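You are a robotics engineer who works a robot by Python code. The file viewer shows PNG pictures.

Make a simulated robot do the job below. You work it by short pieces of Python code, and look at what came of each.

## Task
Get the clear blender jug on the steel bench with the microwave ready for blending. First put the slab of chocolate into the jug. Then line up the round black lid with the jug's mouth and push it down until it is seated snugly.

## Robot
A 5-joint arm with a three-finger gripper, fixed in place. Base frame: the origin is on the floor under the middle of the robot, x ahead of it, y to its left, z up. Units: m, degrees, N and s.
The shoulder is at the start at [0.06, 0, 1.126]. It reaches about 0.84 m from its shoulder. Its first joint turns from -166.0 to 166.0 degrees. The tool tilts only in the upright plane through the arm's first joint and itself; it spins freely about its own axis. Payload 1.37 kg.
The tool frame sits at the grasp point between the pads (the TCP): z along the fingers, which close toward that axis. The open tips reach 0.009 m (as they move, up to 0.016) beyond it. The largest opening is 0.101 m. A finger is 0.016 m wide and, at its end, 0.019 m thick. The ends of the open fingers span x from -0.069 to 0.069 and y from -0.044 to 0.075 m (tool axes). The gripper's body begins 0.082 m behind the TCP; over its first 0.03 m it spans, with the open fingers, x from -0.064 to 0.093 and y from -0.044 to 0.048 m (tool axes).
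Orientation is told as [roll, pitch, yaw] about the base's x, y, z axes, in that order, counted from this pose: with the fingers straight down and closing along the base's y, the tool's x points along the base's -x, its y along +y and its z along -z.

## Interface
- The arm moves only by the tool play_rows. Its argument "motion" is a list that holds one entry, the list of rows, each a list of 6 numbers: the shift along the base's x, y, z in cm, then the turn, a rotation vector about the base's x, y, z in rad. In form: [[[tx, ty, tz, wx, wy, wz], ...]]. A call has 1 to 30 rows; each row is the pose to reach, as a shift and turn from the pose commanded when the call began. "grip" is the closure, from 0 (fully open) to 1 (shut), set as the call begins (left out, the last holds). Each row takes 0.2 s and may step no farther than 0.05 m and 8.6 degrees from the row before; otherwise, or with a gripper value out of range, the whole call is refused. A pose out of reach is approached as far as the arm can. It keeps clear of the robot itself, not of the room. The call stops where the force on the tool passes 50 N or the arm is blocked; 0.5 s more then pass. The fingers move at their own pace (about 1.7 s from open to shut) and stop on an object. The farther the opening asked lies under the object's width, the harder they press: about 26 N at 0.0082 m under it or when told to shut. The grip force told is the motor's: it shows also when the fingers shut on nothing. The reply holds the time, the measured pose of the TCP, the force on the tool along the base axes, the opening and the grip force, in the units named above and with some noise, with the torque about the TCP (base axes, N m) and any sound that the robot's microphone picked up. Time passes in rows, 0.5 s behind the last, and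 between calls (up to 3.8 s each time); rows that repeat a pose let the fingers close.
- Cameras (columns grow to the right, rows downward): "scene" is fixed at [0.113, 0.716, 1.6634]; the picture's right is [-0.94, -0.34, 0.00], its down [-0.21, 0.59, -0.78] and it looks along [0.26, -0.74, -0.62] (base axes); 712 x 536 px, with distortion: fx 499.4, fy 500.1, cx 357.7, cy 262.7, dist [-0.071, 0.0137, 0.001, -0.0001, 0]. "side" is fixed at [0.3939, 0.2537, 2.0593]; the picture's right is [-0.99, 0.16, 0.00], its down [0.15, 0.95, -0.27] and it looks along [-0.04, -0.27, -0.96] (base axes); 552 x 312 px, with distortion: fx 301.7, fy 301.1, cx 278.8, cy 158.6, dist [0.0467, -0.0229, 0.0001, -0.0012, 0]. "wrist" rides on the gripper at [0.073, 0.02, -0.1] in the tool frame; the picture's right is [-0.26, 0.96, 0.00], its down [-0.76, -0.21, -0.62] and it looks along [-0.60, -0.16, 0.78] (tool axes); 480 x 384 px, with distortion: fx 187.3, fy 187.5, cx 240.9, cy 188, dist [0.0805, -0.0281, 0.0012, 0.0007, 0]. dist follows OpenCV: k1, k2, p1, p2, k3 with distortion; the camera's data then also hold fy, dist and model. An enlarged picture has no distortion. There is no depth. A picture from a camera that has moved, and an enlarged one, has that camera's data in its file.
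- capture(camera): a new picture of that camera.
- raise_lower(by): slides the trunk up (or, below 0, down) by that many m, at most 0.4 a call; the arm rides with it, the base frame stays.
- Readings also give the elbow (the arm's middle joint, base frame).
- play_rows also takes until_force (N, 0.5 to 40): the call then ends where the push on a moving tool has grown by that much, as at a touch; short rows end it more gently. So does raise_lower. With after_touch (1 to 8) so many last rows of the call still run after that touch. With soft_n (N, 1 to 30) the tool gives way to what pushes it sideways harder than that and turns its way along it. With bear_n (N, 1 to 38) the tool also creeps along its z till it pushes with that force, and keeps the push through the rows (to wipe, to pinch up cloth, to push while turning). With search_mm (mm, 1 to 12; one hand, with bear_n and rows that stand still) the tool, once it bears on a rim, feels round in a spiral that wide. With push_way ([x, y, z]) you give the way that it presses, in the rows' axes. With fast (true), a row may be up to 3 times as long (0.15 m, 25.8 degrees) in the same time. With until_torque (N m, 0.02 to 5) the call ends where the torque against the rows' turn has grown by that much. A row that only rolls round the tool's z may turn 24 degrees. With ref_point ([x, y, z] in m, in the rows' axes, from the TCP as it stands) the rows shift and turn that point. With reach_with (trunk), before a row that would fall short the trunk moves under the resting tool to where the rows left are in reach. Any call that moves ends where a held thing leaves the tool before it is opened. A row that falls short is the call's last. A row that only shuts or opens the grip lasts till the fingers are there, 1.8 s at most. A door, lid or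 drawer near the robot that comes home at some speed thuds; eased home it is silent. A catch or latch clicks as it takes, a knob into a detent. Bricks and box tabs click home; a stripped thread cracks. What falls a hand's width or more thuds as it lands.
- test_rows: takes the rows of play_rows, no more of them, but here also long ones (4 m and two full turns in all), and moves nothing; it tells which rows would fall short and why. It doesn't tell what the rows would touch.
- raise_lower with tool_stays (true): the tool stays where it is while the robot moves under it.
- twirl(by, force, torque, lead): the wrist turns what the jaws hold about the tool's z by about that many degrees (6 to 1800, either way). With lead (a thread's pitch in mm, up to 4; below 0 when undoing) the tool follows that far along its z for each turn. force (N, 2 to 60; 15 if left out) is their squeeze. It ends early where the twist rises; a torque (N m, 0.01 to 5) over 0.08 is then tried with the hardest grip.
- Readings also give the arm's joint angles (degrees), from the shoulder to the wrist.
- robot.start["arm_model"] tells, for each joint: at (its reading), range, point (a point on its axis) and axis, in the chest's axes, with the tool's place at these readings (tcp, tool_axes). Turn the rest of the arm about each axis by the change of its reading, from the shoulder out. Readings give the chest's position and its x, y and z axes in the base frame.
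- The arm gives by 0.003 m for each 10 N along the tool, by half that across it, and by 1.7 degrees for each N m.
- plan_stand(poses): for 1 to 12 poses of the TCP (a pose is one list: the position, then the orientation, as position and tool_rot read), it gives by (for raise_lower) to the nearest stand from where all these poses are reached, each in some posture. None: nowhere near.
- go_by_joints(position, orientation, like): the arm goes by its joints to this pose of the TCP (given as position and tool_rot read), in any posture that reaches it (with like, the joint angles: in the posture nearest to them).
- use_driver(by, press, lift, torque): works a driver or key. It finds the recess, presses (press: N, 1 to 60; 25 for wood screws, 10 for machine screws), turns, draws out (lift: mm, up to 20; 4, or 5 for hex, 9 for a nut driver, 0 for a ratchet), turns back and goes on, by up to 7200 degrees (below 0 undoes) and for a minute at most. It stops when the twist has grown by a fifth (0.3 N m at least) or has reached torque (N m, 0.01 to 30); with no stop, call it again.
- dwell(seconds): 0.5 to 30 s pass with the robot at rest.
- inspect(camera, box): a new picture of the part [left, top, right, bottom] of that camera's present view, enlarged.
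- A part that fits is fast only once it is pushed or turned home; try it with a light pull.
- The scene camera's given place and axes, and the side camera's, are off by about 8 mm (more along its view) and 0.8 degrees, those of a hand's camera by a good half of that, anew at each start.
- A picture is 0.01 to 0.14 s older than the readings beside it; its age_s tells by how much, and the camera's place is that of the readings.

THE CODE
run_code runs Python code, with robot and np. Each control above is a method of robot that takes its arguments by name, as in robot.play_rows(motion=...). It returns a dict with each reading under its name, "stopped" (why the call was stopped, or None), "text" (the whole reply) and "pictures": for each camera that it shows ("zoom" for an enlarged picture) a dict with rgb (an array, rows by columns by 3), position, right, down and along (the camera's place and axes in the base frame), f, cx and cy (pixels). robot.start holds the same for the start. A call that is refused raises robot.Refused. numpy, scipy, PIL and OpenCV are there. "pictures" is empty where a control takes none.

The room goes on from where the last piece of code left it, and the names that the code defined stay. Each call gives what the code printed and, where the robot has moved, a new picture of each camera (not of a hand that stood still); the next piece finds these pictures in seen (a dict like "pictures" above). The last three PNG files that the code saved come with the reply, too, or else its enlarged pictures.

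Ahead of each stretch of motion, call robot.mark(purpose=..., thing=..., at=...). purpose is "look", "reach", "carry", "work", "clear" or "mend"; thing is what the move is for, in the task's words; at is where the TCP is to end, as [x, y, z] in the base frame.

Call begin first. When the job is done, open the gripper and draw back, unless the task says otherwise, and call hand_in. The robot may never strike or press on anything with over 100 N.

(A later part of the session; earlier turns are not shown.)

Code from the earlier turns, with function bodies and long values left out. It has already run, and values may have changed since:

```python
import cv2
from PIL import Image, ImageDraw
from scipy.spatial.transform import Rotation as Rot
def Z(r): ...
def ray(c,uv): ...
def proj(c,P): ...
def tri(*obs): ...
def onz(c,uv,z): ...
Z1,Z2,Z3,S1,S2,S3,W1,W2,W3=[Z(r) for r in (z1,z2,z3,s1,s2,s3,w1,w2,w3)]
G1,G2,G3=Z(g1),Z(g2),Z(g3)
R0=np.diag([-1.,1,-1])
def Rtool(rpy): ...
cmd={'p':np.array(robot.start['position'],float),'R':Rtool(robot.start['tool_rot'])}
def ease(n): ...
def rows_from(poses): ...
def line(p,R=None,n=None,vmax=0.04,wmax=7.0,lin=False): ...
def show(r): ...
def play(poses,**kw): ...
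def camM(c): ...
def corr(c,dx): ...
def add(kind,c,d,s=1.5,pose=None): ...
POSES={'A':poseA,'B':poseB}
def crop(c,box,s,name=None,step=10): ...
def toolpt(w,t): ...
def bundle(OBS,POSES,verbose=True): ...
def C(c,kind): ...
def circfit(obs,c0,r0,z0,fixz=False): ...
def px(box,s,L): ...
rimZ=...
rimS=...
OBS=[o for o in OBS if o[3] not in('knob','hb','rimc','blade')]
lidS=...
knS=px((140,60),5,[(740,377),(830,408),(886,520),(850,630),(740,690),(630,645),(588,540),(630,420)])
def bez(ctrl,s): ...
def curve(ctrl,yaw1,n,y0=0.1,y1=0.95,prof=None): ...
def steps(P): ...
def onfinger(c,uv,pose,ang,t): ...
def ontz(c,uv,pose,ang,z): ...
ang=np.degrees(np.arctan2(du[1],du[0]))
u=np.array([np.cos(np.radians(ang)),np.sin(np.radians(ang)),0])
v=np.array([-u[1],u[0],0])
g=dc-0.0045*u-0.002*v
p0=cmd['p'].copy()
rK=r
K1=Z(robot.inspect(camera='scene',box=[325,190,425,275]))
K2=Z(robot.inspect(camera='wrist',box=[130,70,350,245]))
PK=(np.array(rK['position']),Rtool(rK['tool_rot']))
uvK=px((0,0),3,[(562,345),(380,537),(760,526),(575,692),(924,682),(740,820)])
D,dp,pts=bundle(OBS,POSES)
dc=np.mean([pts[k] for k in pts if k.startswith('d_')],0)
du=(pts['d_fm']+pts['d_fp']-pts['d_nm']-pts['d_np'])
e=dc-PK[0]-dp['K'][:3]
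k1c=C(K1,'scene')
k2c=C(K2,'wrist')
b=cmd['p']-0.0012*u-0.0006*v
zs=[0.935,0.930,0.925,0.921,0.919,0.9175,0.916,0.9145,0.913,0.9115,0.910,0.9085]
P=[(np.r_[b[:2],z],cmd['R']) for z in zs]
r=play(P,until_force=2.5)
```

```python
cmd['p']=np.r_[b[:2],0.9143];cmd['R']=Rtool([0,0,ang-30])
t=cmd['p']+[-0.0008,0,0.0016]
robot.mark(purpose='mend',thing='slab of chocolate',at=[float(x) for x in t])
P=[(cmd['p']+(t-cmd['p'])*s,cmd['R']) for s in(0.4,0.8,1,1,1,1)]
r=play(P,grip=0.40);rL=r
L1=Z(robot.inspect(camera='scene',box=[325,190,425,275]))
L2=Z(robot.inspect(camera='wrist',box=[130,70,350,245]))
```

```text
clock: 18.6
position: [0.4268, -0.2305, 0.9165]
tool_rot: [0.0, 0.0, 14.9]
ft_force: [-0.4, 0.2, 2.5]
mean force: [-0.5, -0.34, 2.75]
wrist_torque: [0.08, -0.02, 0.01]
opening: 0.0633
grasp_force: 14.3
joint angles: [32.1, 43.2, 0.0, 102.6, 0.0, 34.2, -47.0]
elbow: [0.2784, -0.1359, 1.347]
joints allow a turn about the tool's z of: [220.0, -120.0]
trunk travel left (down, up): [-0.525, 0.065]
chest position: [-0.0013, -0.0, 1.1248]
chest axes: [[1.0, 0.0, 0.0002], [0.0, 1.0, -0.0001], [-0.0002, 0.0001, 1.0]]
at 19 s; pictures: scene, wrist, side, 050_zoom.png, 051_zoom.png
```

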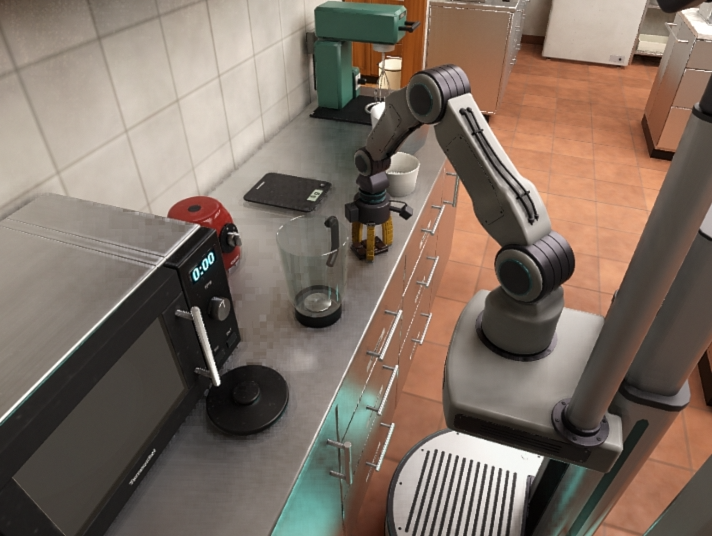

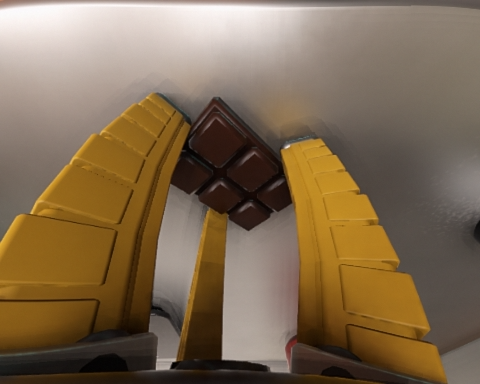

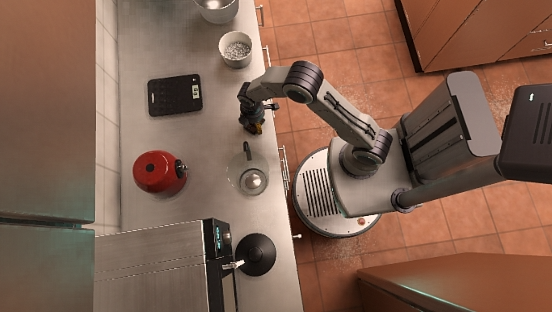

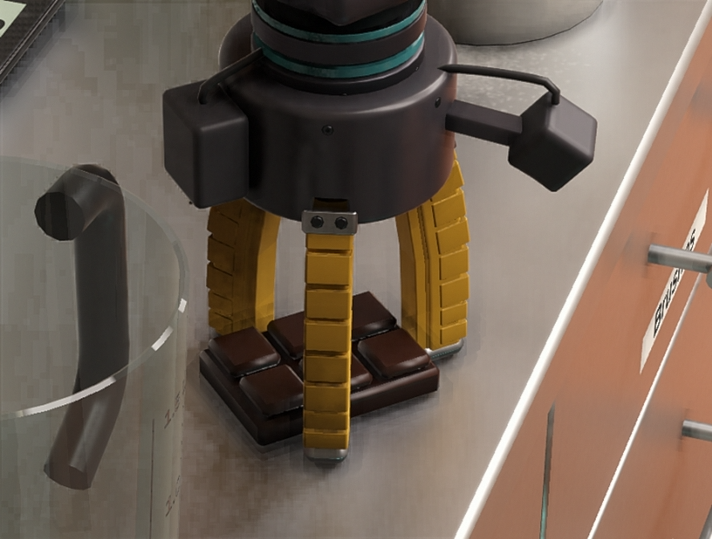

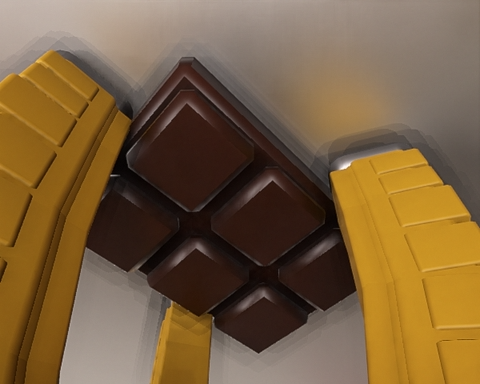

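```python
t=cmd['p']+[0,0,0.025]
robot.mark(purpose='carry',thing='slab of chocolate',at=[0.466,0.017,1.08])
r=play(line(t,n=4));rM=r
m1=robot.inspect(camera='wrist',box=[130,70,350,245]);M1=Z(m1);print(m1['text'])
def track(a,b,cs,w=22):
    A=cv2.cvtColor(a['rgb'],cv2.COLOR_RGB2GRAY).astype(np.float32);B=cv2.cvtColor(b['rgb'],cv2.COLOR_RGB2GRAY).astype(np.float32);out=[]
    for x,y in cs:
        T=A[y-w:y+w,x-w:x+w];S=cv2.matchTemplate(B[max(y-w-20,0):y+w+20,x-w-20:x+w+20],T,cv2.TM_CCOEFF_NORMED)
        j,i=np.unravel_index(S.argmax(),S.shape);out.append((int(i-20),int(j-20),round(float(S.max()),2)))
    return out
cs_=[(188,100),(270,178),(200,245),(262,295)]
print(track(L2,M1,cs_))
```

```text
clock: 19.8
position: [0.4248, -0.2302, 0.9406]
tool_rot: [0.0, 0.0, 14.9]
ft_force: [1.3, -0.4, -2.2]
wrist_torque: [-0.03, -0.02, -0.02]
opening: 0.0627
grasp_force: 13.6
joint angles: [32.2, 40.0, 0.0, 102.3, 0.0, 37.7, -47.1]
elbow: [0.265, -0.1317, 1.3595]
joints allow a turn about the tool's z of: [220.0, -120.0]
trunk travel left (down, up): [-0.525, 0.065]
chest position: [-0.0012, -0.0001, 1.1248]
chest axes: [[1.0, 0.0, 0.0001], [0.0, 1.0, 0.0], [-0.0001, 0.0, 1.0]]
2.23 times; it has an f, cx and cy of its own
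[(0, 0, 0.96), (0, 0, 0.98), (0, 0, 0.99), (0, 0, 0.99)]
at 20 s; pictures: scene, wrist, side, 054_zoom.png
```

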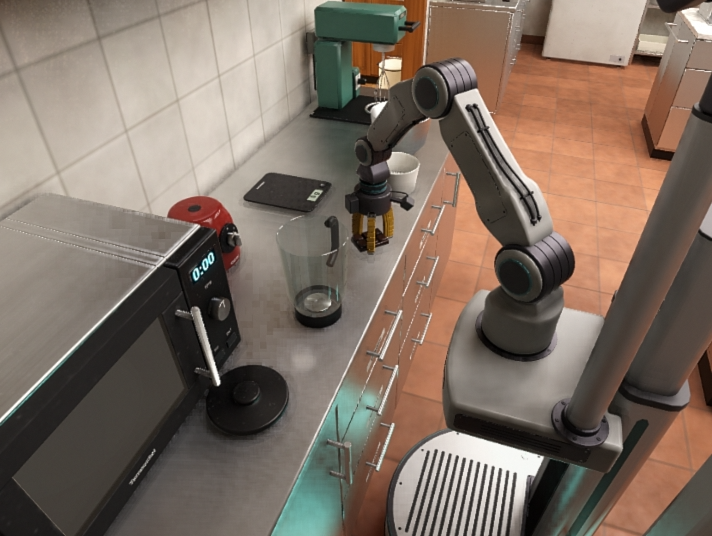

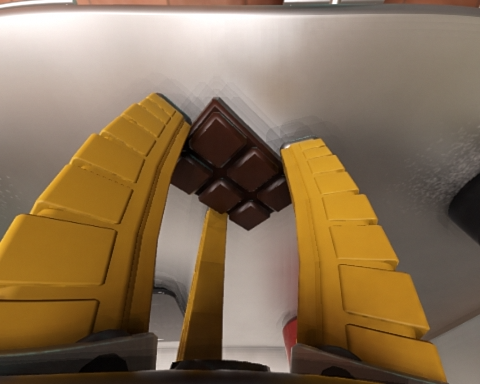

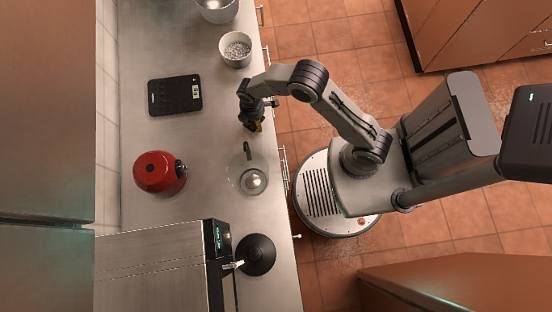

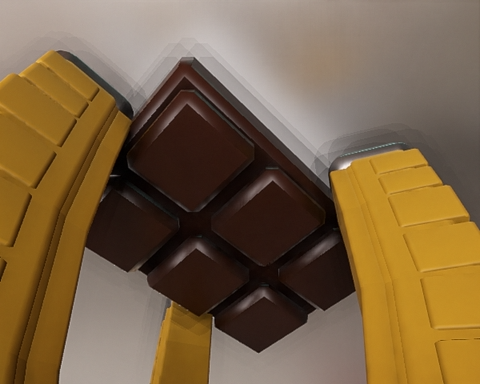

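```python
M2=Z(robot.inspect(camera='wrist',box=[130,70,350,245]));tr=track(L2,M2,cs_);print(tr)
if max(abs(a)+abs(b_) for a,b_,_ in tr)<=1:
    p0=cmd['p'].copy();goal=np.array([0.466,0.0168,1.145])
    P=curve([p0,p0+[0,0,0.15],[0.43,-0.23,1.20],[0.466,-0.02,1.215],goal],40,20)
    print(steps(P));print(np.array([p for p,_ in P]))
    robot.mark(purpose='carry',thing='slab of chocolate',at=[0.466,0.017,1.08])
    r=play(P);rN=r
    N0=Z(robot.inspect(camera='wrist',box=[130,70,350,245]));print(track(L2,N0,cs_))
    N1=Z(robot.inspect(camera='scene',box=[250,150,380,290]))
    N2=Z(robot.inspect(camera='side',box=[205,130,295,205]))
    N3=Z(robot.inspect(camera='wrist',box=[80,10,400,270]))
```

```text
[(0, 0, 0.96), (0, 0, 0.98), (0, 0, 0.99), (0, 0, 0.99)]
(np.float64(0.03054038126140081), np.float64(3.071503552532336))
[[ 0.4269 -0.2324  0.943 ]
 [ 0.4269 -0.2324  0.9489]
 [ 0.4269 -0.2324  0.9613]
 [ 0.427  -0.2321  0.9811]
 [ 0.4273 -0.231   1.0073]
 [ 0.428  -0.2282  1.037 ]
 [ 0.4292 -0.2225  1.067 ]
 [ 0.4312 -0.2127  1.0959]
 [ 0.434  -0.198   1.1224]
 [ 0.4376 -0.1779  1.1451]
 [ 0.4419 -0.1534  1.1627]
 [ 0.4466 -0.1257  1.1747]
 [ 0.4513 -0.0963  1.1814]
 [ 0.456  -0.0662  1.1829]
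 [ 0.4603 -0.0369  1.1792]
 [ 0.4635 -0.0124  1.1708]
 [ 0.4652  0.0041  1.1604]
 [ 0.4659  0.0125  1.1516]
 [ 0.466   0.0158  1.1468]
 [ 0.466   0.0168  1.145 ]]
clock: 24.7
position: [0.4661, 0.0173, 1.1447]
tool_rot: [0.0, 0.1, 39.7]
ft_force: [-0.2, -0.1, -1.1]
wrist_torque: [-0.03, 0.0, 0.06]
opening: 0.0627
grasp_force: 13.9
joint angles: [-2.4, 19.7, 0.0, 89.4, 0.0, 71.0, -37.2]
elbow: [0.2083, 0.0052, 1.4322]
joints allow a turn about the tool's z of: [210.0, -130.0]
trunk travel left (down, up): [-0.525, 0.065]
chest position: [-0.0011, -0.0001, 1.127]
chest axes: [[1.0, 0.0, 0.0], [0.0, 1.0, -0.0007], [0.0, 0.0007, 1.0]]
[(1, 0, 0.9), (0, 0, 0.95), (0, 0, 0.87), (1, -1, 0.85)]
at 25 s; pictures: scene, wrist, side, 059_zoom.png, 060_zoom.png, 061_zoom.png
```

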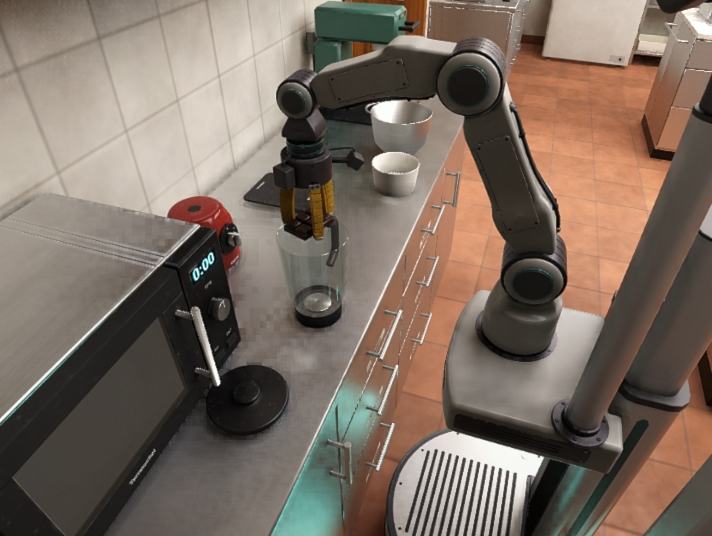

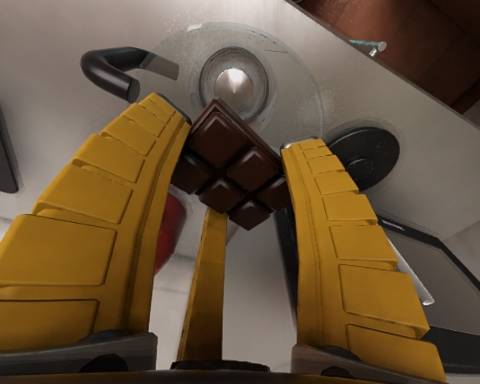

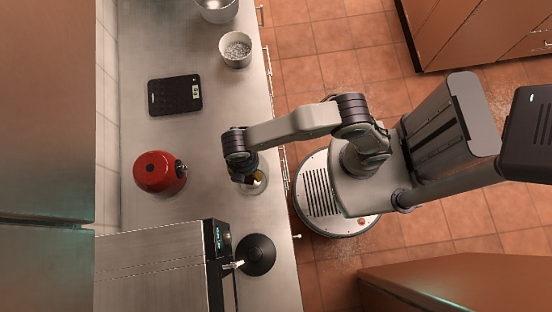

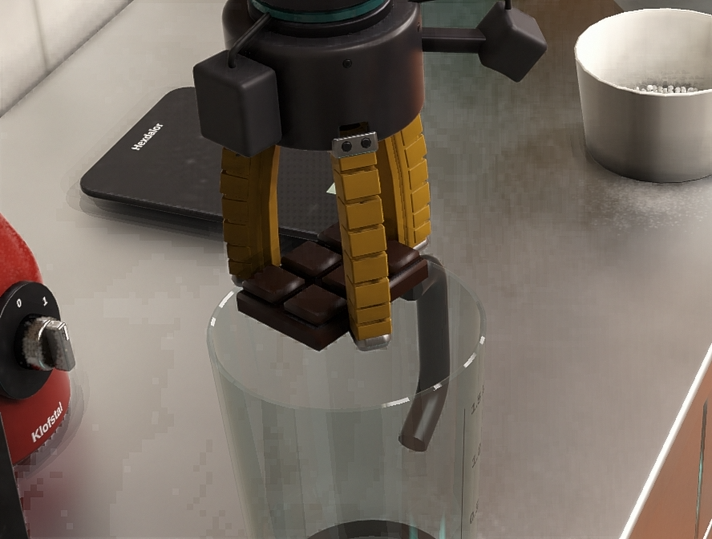

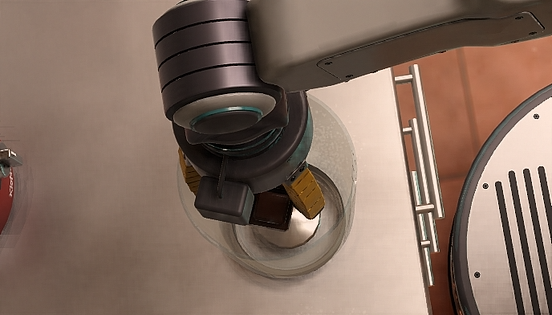

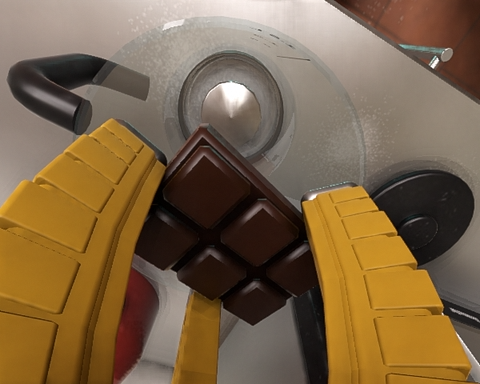

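```python
PN=(np.array(rN['position']),Rtool(rN['tool_rot']));POSES['N']=PN
N4=Z(robot.inspect(camera='wrist',box=[130,10,340,170]))
def circ(c,r_,z,n=120): a=np.linspace(0,2*np.pi,n);return np.c_[c[0]+r_*np.cos(a),c[1]+r_*np.sin(a),np.full(n,z)]
def overlay(c,cc_,curves,box,s,name,step=20):
    im=crop(c,box,s,None,step);d=ImageDraw.Draw(im)
    for Q,col in curves:
        U=(proj(cc_,Q)-np.array(box[:2])+0.5)*s
        for x,y in U: d.ellipse([x-1,y-1,x+1,y+1],fill=col)
    im.save(name);return im
z1c,s1c=C(Z1,'scene'),C(S1,'side')
fit=circfit([(z1c,rimZ),(s1c,rimS)],(0.466,0.017),0.065,1.1);print(fit);jx=fit[0]
overlay(N4,C(N4,'wrist'),[(circ(jx,jx[2],jx[3]),'red'),(np.array([pts['blade']]),'blue')],(0,0,480,384),3,'a.png')
overlay(Z1,z1c,[(circ(jx,0.07,jx[3]),'red'),(circ(jx,0.0665,1.05),'yellow'),(circ(jx,0.063,1.0),'cyan'),(circ(jx,0.06,0.955),'green')],(190,70,510,520),3,'b.png')
overlay(N1,C(N1,'scene'),[(circ(jx,jx[2],jx[3]),'red')],(180,110,520,460),3,'c.png')
```

```text
(array([0.4655, 0.017 , 0.0681, 1.1064]), 0.0006326096374819334)
at 25 s; pictures: a.png, b.png, c.png
```

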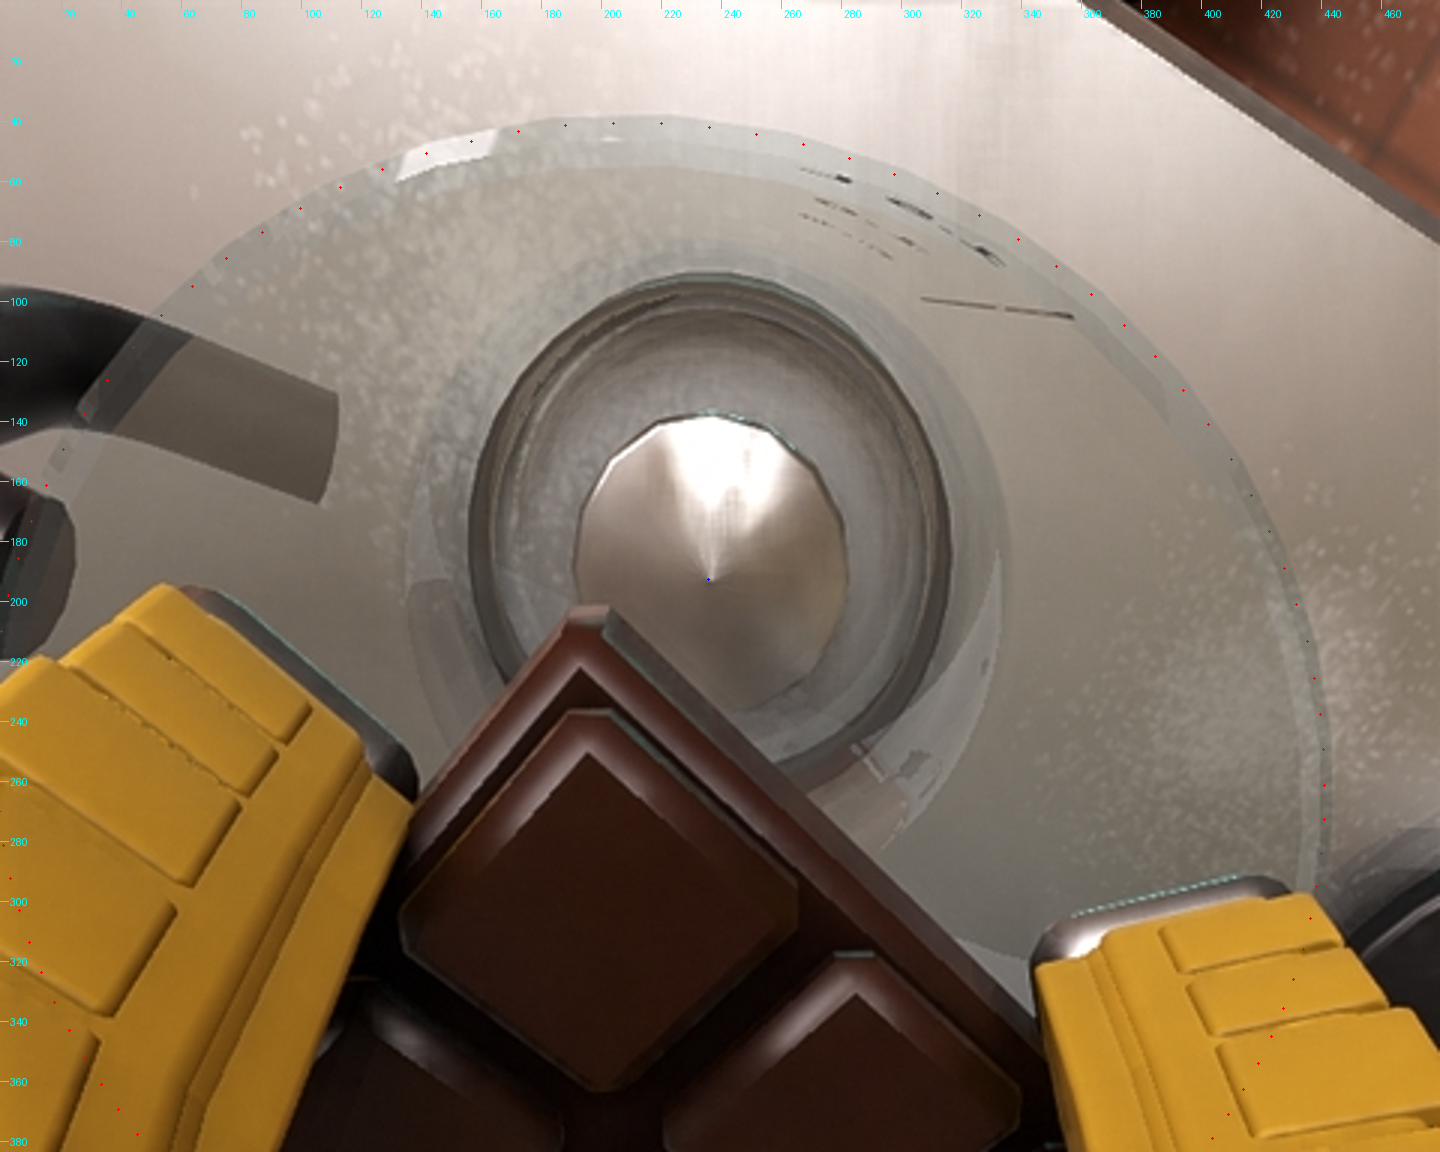

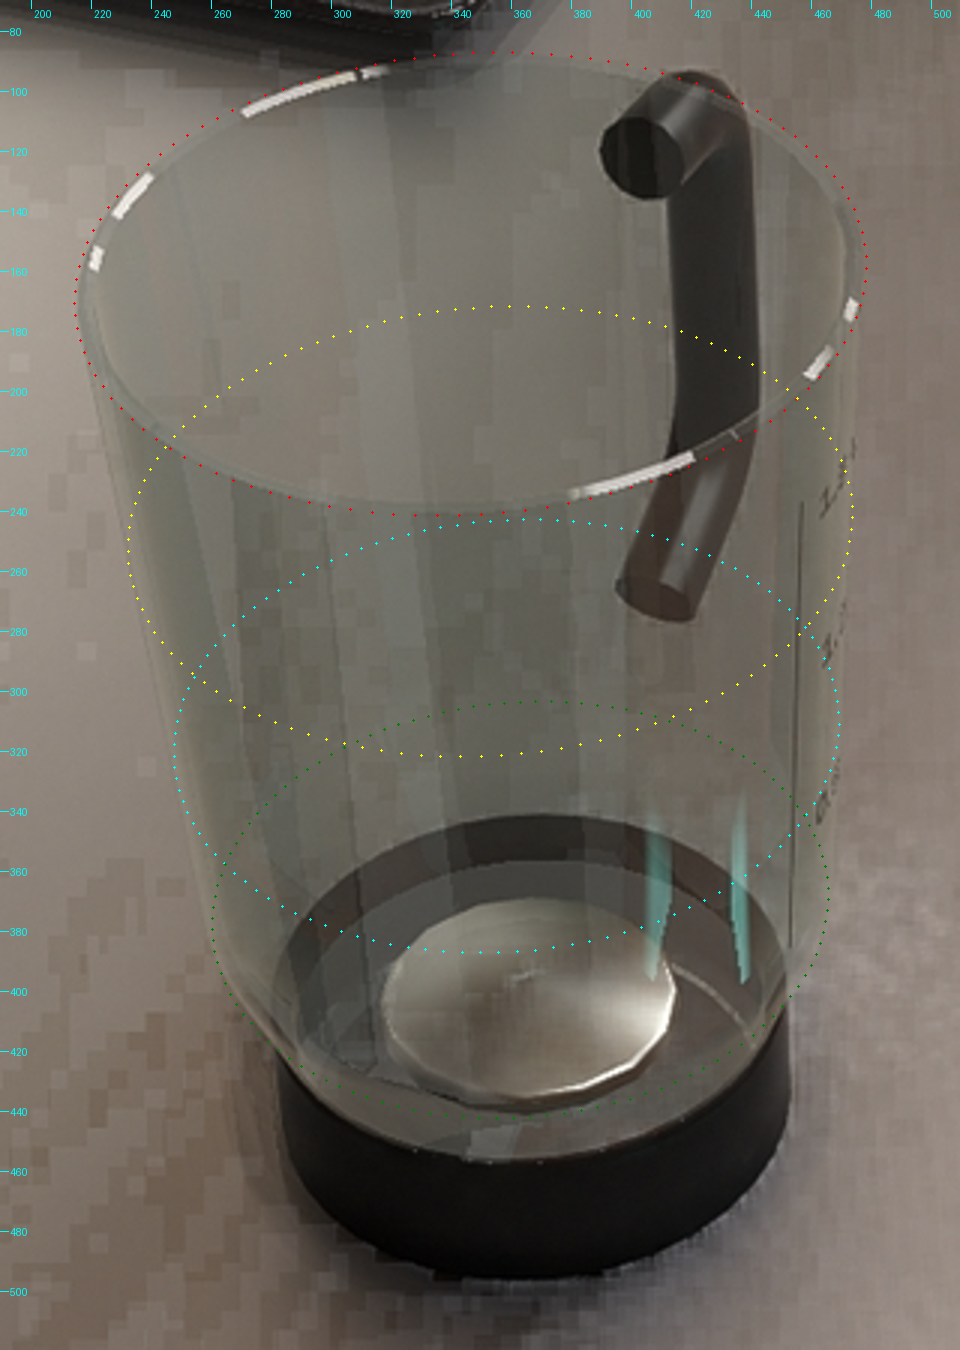

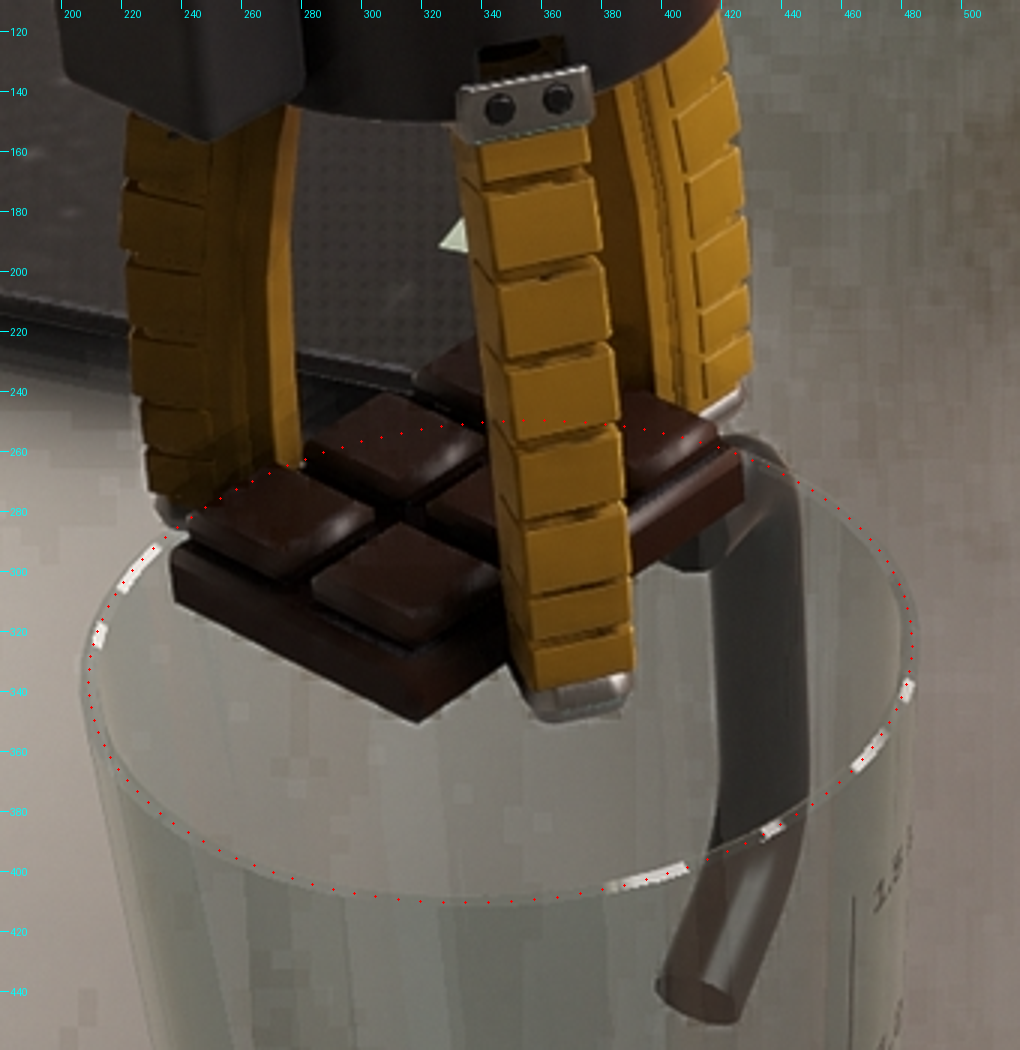

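```python
t=np.array([0.4657,0.0166,1.063])
robot.mark(purpose='carry',thing='slab of chocolate',at=[float(x) for x in t])
r=play(line(t,n=8))
if r['stopped'] is None and np.hypot(*r['ft_force'][:2])<2.5:
    robot.mark(purpose='clear',thing='slab of chocolate',at=[float(x) for x in t])
    r=play([(t,cmd['R'])]*2,grip=0.305)
    O1=Z(robot.inspect(camera='scene',box=[250,190,390,340]))
    O2=Z(robot.inspect(camera='wrist',box=[130,10,340,170]))
```

```text
clock: 26.6
position: [0.4656, 0.0178, 1.0627]
tool_rot: [0.0, 0.1, 39.7]
ft_force: [-0.1, 0.0, -1.4]
wrist_torque: [-0.02, -0.01, -0.02]
opening: 0.0627
grasp_force: 13.1
joint angles: [-2.3, 24.3, 0.0, 100.6, 0.0, 55.2, -37.2]
elbow: [0.2287, 0.006, 1.4214]
joints allow a turn about the tool's z of: [210.0, -130.0]
trunk travel left (down, up): [-0.525, 0.065]
chest position: [-0.0009, -0.0001, 1.127]
chest axes: [[1.0, 0.0, -0.0001], [0.0, 1.0, -0.0007], [0.0001, 0.0007, 1.0]]
clock: 27.7
position: [0.466, 0.0172, 1.063]
tool_rot: [0.0, 0.1, 40.2]
ft_force: [-0.7, 0.1, 0.0]
mean force: [0.06, -0.02, -0.19]
wrist_torque: [-0.01, 0.03, 0.06]
opening: 0.0686
grasp_force: 1.8
joint angles: [-2.3, 24.2, 0.0, 100.7, 0.0, 55.2, -37.8]
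elbow: [0.2278, 0.008, 1.4205]
joints allow a turn about the tool's z of: [210.0, -130.0]
trunk travel left (down, up): [-0.525, 0.065]
chest position: [-0.0011, -0.0001, 1.127]
chest axes: [[1.0, 0.0, 0.0], [0.0, 1.0, -0.0007], [0.0, 0.0007, 1.0]]
at 28 s; pictures: scene, wrist, side, 066_zoom.png, 067_zoom.png
```

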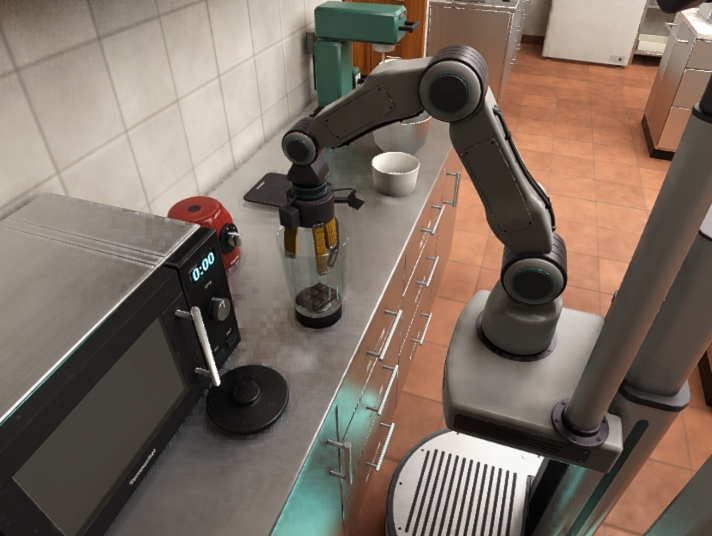

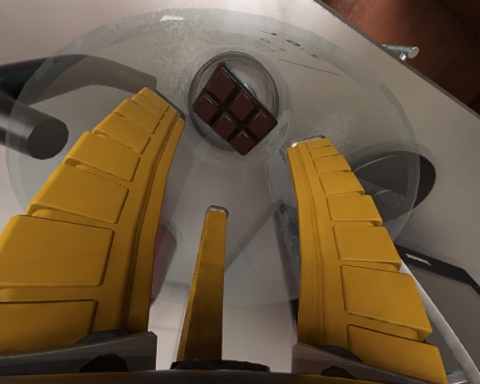

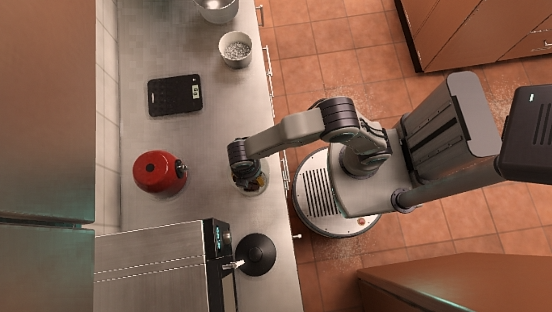

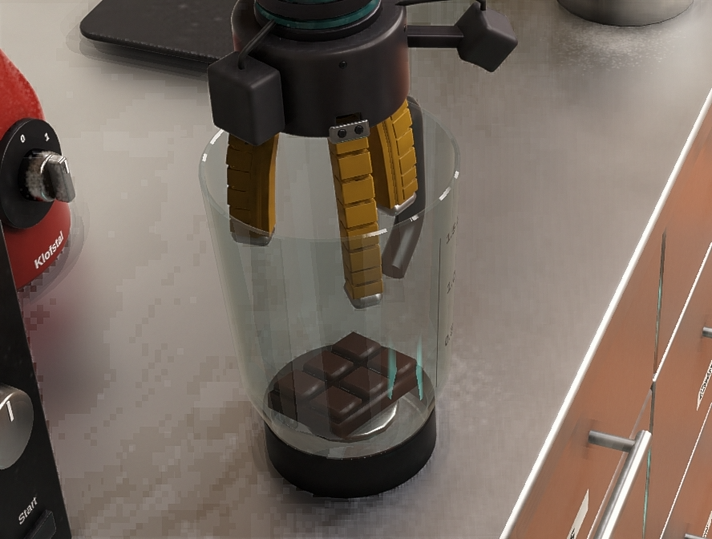

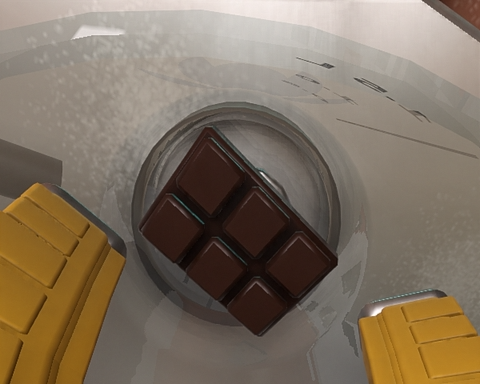

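```python
rO=r;PO=(np.array(rO['position']),Rtool(rO['tool_rot']));POSES['O']=PO
WO=seen['wrist']
g3c,s3c=C(G3,'scene'),C(S3,'side')
print('dial face',tri((g3c,(337,122)),(s3c,(183,93))))
Q1=Z(robot.inspect(camera='scene',box=[150,200,290,330]))
Q2=Z(robot.inspect(camera='side',box=[185,205,275,275]))
overlay(WO,C(WO,'wrist'),[(circ(jx,0.0693,jx[3],200),'red'),(circ(jx,0.0667,jx[3],200),'blue')],(0,0,480,330),3,'a.png')
crop(Q1,(0,0,712,539),1,'b.png',50);crop(Q2,(0,0,552,315),2,'c.png',50)
```

```text
dial face (array([0.5515, 0.2127, 1.0607]), [0.0011, 0.0011])
at 28 s; pictures: a.png, b.png, c.png
```

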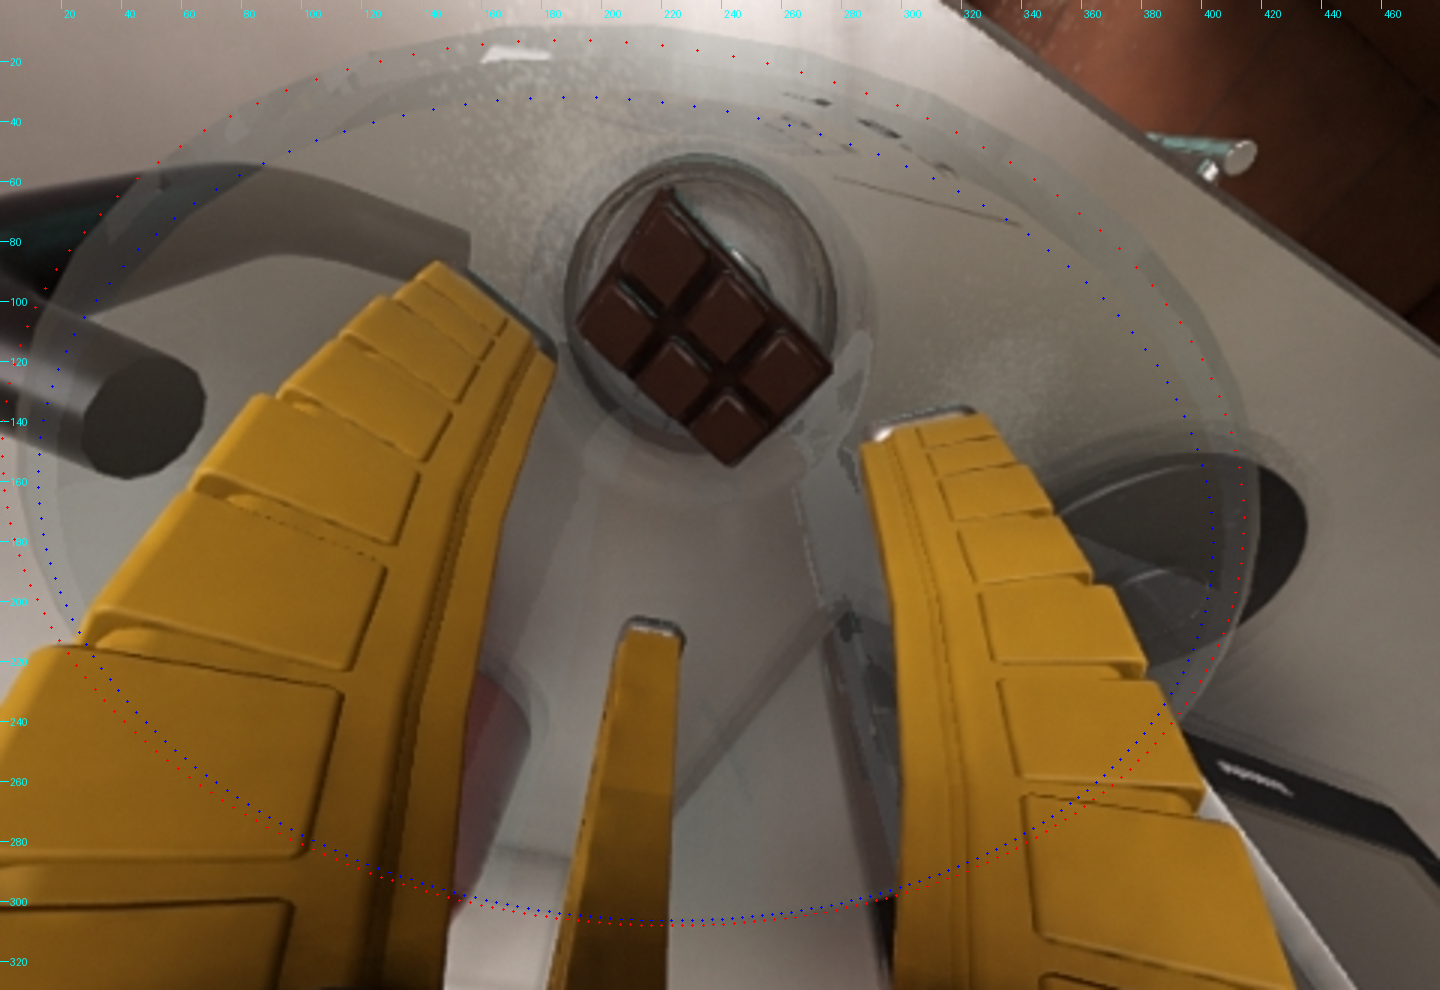

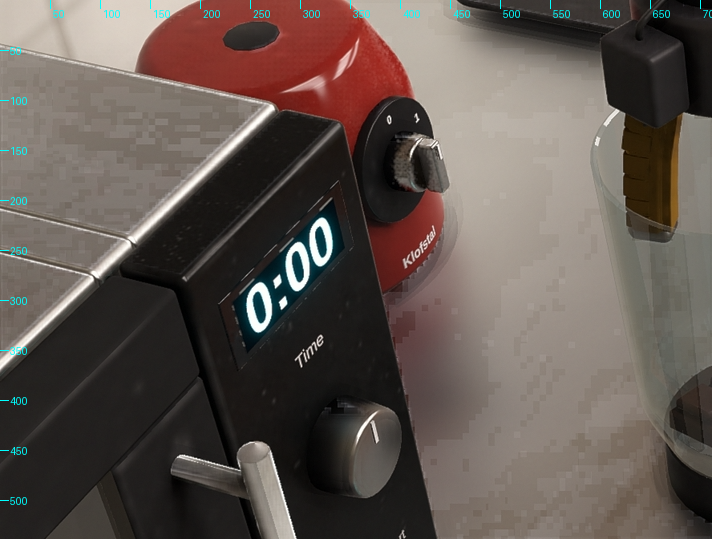

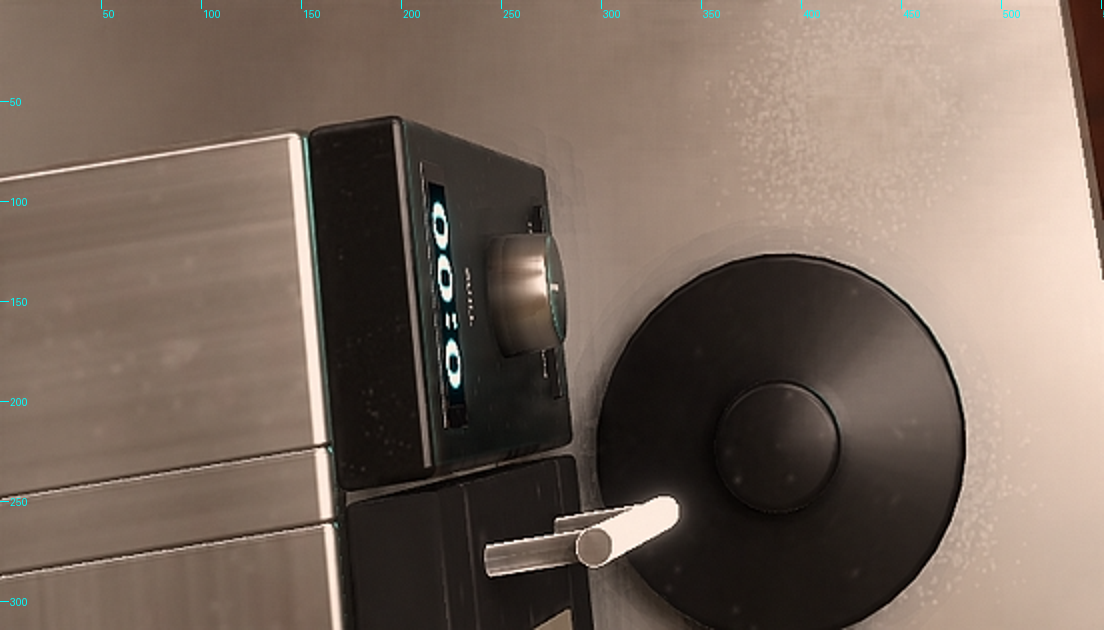

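```python
q1c,q2c=C(Q1,'scene'),C(Q2,'side')
print('mw top corner -y',tri((q1c,(341,123)),(q2c,(199,60))),'panel +y',tri((q1c,(186,280)),(q2c,(214,234))))
print('handle top',tri((q1c,(256,453)),(q2c,(297,273))))
woc=C(WO,'wrist')
rimO=px((0,0),3,[(17,450),(50,290),(120,170),(250,85),(400,38),(560,26),(700,40),(850,72),(1000,132),(1130,218),(1225,335),(1260,500),(1245,610),(1195,705)])
print('rim outer from wrist',circfit([(woc,rimO)],jx,0.069,jx[3],True),circfit([(woc,rimO)],jx,0.069,jx[3]))
rimN=px((0,0),3,[(45,470),(130,335),(260,225),(400,152),(500,126),(640,115),(800,135),(950,192),(1100,292),(1220,420),(1300,580),(1332,740),(1326,860)])
print('rim outer from N',circfit([(C(N4,'wrist'),rimN)],jx,0.069,jx[3],True))
print('both',circfit([(C(N4,'wrist'),rimN),(woc,rimO)],jx,0.069,jx[3]))
s3c=C(S3,'side')
lx=circfit([(s3c,lidS)],(0.49,0.28),0.07,0.919,True);kx=circfit([(s3c,knS)],(0.49,0.28),0.02,0.935,True);print(lx,kx)
knob=kx[0][:2];H=np.array([0.534,0.2955])
def hand_pts(rtip):
    L=[]
    for z in np.linspace(-0.145,-0.082,5):
        for a in np.radians(np.arange(0,360,10)):L.append([0.046*np.cos(a),0.046*np.sin(a),z])
    for z in np.linspace(-0.28,-0.145,8):
        for a in np.radians(np.arange(0,360,15)):L.append([0.042*np.cos(a),0.042*np.sin(a),z])
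    for z in np.linspace(-0.145,-0.09,4):
        for y in(-0.018,0,0.018):L.append([-0.065,y,z])
    for dx in(-.017,.017):
        for dy in(-.017,.017):
            for dz in(-.02,.02):L.append([0.08+dx,0.02+dy,-0.115+dz])
    for a in np.radians([90,210,330]):
        for s in np.linspace(0,1,8):
            for t in(-.008,.008):
                for r_ in(0.022+(rtip-0.022)*s,0.048+(rtip+0.021-0.048)*s+0.004*np.sin(np.pi*s)):
                    L.append([r_*np.cos(a)-t*np.sin(a),r_*np.sin(a)+t*np.cos(a),-0.082+0.097*s])
    return np.array(L)
def clear(P,rtip,extra=None):
    hp=hand_pts(rtip)
    if extra is not None: hp=np.r_[hp,extra]
    for p,R in P:
        X=p+hp@R.T
        dh=np.hypot(np.maximum(np.hypot(X[:,0]-H[0],X[:,1]-H[1])-0.0065,0),np.maximum(0,np.maximum(0.958-X[:,2],X[:,2]-1.143))).min()
        dd=np.hypot(np.maximum(0.551-X[:,0],0),np.maximum(np.hypot(X[:,1]-0.213,X[:,2]-1.06)-0.024,0)).min()
        dm=np.linalg.norm(np.maximum(0,np.c_[0.566-X[:,0],0.158-X[:,1],X[:,2]-1.2]),axis=1).min()
        rr=np.hypot(X[:,0]-jx[0],X[:,1]-jx[1]);dj=np.hypot(rr-0.068,np.maximum(X[:,2]-1.107,0)).min()
        print(p,round(float(np.degrees(Rot.from_matrix(R@R0).as_rotvec()[2])),1),'handle %.3f dial %.3f front %.3f jug %.3f'%(dh,dd,dm,dj))
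f=np.array([np.cos(np.radians(60)),np.sin(np.radians(60))])
g=np.r_[knob-0.017*f,0.972];print(g)
Pup=line(cmd['p']+[0,0,0.0],n=1)
p0=cmd['p'].copy()
P=curve([p0,p0+[0,0,0.13],p0+[0,-0.01,0.20],[0.44,0.19,1.26],[0.46,0.27,1.12],g+[0,0,0.06],g],90,24,y0=0.15,y1=0.7)
print(steps(P));clear(P,0.048)
```

```text
mw top corner -y (array([0.5737, 0.1587, 1.1878]), [0.0005, 0.0005]) panel +y (array([0.5742, 0.2634, 1.1872]), [0.0009, 0.0009])
handle top (array([0.5339, 0.2954, 1.1414]), [0.0008, 0.0008])
rim outer from wrist (array([0.4641, 0.0177, 0.0691, 1.1064]), 0.00035370987173177933) (array([ 0.4014, -0.0034,  0.    ,  1.1545]), 8.370545306817054e-10)
rim outer from N (array([0.4657, 0.0171, 0.0688, 1.1064]), 0.00012570093282135693)
both (array([0.4616, 0.0164, 0.0655, 1.1098]), 0.0006170967725124589)
(array([0.4905, 0.2784, 0.0734, 0.919 ]), 0.0003675559668044339) (array([0.4906, 0.2786, 0.0251, 0.935 ]), 0.0002215260805973169)
[0.4821 0.2639 0.972 ]
(np.float64(0.030155307860570593), np.float64(7.909990260734128))
[0.4657 0.0166 1.0649] 40.0 handle 0.219 dial 0.153 front 0.106 jug 0.000
[0.4657 0.0166 1.0694] 40.0 handle 0.219 dial 0.154 front 0.106 jug 0.000
[0.4657 0.0166 1.0787] 40.0 handle 0.220 dial 0.154 front 0.106 jug 0.000
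[0.4657 0.0166 1.094 ] 40.0 handle 0.223 dial 0.155 front 0.106 jug 0.000
[0.4655 0.0172 1.1153] 40.0 handle 0.227 dial 0.158 front 0.106 jug 0.001
[0.4651 0.0198 1.1415] 40.0 handle 0.233 dial 0.163 front 0.108 jug 0.020
[0.4641 0.0274 1.1699] 41.6 handle 0.232 dial 0.167 front 0.115 jug 0.048
[0.4624 0.0442 1.1947] 45.9 handle 0.221 dial 0.164 front 0.096 jug 0.073
[0.4603 0.0703 1.209 ] 52.0 handle 0.193 dial 0.152 front 0.070 jug 0.087
[0.4587 0.1002 1.2111] 59.5 handle 0.158 dial 0.135 front 0.053 jug 0.094
[0.458  0.1295 1.2044] 67.4 handle 0.123 dial 0.118 front 0.048 jug 0.082
[0.4582 0.1568 1.1916] 75.1 handle 0.090 dial 0.101 front 0.053 jug 0.070
[0.4592 0.1815 1.1743] 81.8 handle 0.063 dial 0.088 front 0.058 jug 0.060
[0.461  0.2034 1.1537] 87.0 handle 0.042 dial 0.080 front 0.061 jug 0.063
[0.4636 0.2222 1.1302] 89.7 handle 0.027 dial 0.067 front 0.058 jug 0.076
[0.4669 0.2377 1.1046] 90.0 handle 0.019 dial 0.047 front 0.053 jug 0.092
[0.4706 0.2497 1.0771] 90.0 handle 0.018 dial 0.039 front 0.049 jug 0.094
[0.4745 0.2578 1.0492] 90.0 handle 0.018 dial 0.035 front 0.045 jug 0.085
[0.478  0.2621 1.0235] 90.0 handle 0.013 dial 0.033 front 0.042 jug 0.081
[0.4804 0.2636 1.0025] 90.0 handle 0.010 dial 0.032 front 0.040 jug 0.082
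[0.4816 0.2639 0.9875] 90.0 handle 0.009 dial 0.029 front 0.038 jug 0.083
[0.482  0.2639 0.9783] 90.0 handle 0.008 dial 0.028 front 0.038 jug 0.083
[0.4821 0.2639 0.9739] 90.0 handle 0.008 dial 0.028 front 0.038 jug 0.083
[0.4821 0.2639 0.972 ] 90.0 handle 0.008 dial 0.028 front 0.038 jug 0.083
at 28 s; pictures: none, as the robot has not moved
```

```python
g=np.r_[knob-0.017*f,0.985]
P=curve([p0,p0+[0,0,0.12],p0+[0,-0.012,0.17],[0.44,0.19,1.22],[0.465,0.27,1.11],g+[0,0,0.05],g],90,22,y0=0.12,y1=0.8)
print(steps(P));clear(P,0.039)
tr=robot.test_rows(motion=[rows_from(P)]);print(tr['text'])
if steps(P)[1]<8.5 and 'every row' in tr['text']:
    robot.mark(purpose='reach',thing='round black lid',at=[float(g[0]),float(g[1]),0.947])
    r=play(P);rS=r
    T1=Z(robot.inspect(camera='scene',box=[170,300,320,445]))
    T2=Z(robot.inspect(camera='side',box=[210,215,300,290]))
    T3=Z(robot.inspect(camera='wrist',box=[150,70,320,240]))
```

```text
(np.float64(0.029756717184234983), np.float64(6.993473408252838))
[0.4657 0.0166 1.065 ] 40.0 handle 0.219 dial 0.153 front 0.106 jug 0.007
[0.4657 0.0166 1.07  ] 40.0 handle 0.220 dial 0.156 front 0.106 jug 0.007
[0.4657 0.0165 1.0804] 40.0 handle 0.221 dial 0.157 front 0.106 jug 0.007
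[0.4656 0.0166 1.0975] 40.0 handle 0.223 dial 0.158 front 0.106 jug 0.007
[0.4654 0.0178 1.1207] 40.0 handle 0.228 dial 0.161 front 0.106 jug 0.007
[0.4646 0.0232 1.1479] 41.2 handle 0.232 dial 0.164 front 0.108 jug 0.026
[0.463  0.0386 1.1728] 44.5 handle 0.229 dial 0.160 front 0.107 jug 0.051
[0.4609 0.0646 1.1865] 49.5 handle 0.200 dial 0.145 front 0.083 jug 0.065
[0.4595 0.0942 1.1884] 55.7 handle 0.166 dial 0.125 front 0.064 jug 0.071
[0.4589 0.1234 1.1827] 62.5 handle 0.132 dial 0.105 front 0.053 jug 0.061
[0.4592 0.1511 1.1719] 69.5 handle 0.100 dial 0.087 front 0.055 jug 0.050
[0.4603 0.1769 1.1572] 76.1 handle 0.073 dial 0.073 front 0.058 jug 0.048
[0.4623 0.2005 1.1391] 82.0 handle 0.053 dial 0.065 front 0.060 jug 0.060
[0.4651 0.2212 1.118 ] 86.6 handle 0.034 dial 0.063 front 0.055 jug 0.080
[0.4687 0.2385 1.094 ] 89.4 handle 0.023 dial 0.046 front 0.051 jug 0.099
[0.4728 0.2516 1.0678] 90.0 handle 0.018 dial 0.041 front 0.047 jug 0.089
[0.4768 0.2597 1.0416] 90.0 handle 0.015 dial 0.037 front 0.043 jug 0.083
[0.4798 0.2631 1.0189] 90.0 handle 0.011 dial 0.035 front 0.040 jug 0.082
[0.4814 0.2639 1.0022] 90.0 handle 0.009 dial 0.032 front 0.039 jug 0.082
[0.482  0.2639 0.9919] 90.0 handle 0.008 dial 0.029 front 0.038 jug 0.083
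[0.4821 0.2639 0.9869] 90.0 handle 0.008 dial 0.028 front 0.038 jug 0.083
[0.4821 0.2639 0.985 ] 90.0 handle 0.008 dial 0.028 front 0.038 jug 0.083
every row is in reach
clock: 32.6
position: [0.4827, 0.2644, 0.9857]
tool_rot: [0.3, 0.1, 89.6]
ft_force: [-0.6, 0.2, -0.5]
wrist_torque: [0.01, 0.03, 0.02]
opening: 0.0686
grasp_force: 2.2
joint angles: [-31.9, 44.6, 0.0, 80.0, 0.0, 55.5, -57.7]
elbow: [0.2813, 0.139, 1.3421]
joints allow a turn about the tool's z of: [230.0, -110.0]
trunk travel left (down, up): [-0.525, 0.065]
chest position: [-0.0008, 0.0022, 1.127]
chest axes: [[1.0, 0.0, -0.0001], [0.0, 1.0, -0.0014], [0.0001, 0.0014, 1.0]]
at 33 s; pictures: scene, wrist, side, 073_zoom.png, 074_zoom.png, 075_zoom.png
```

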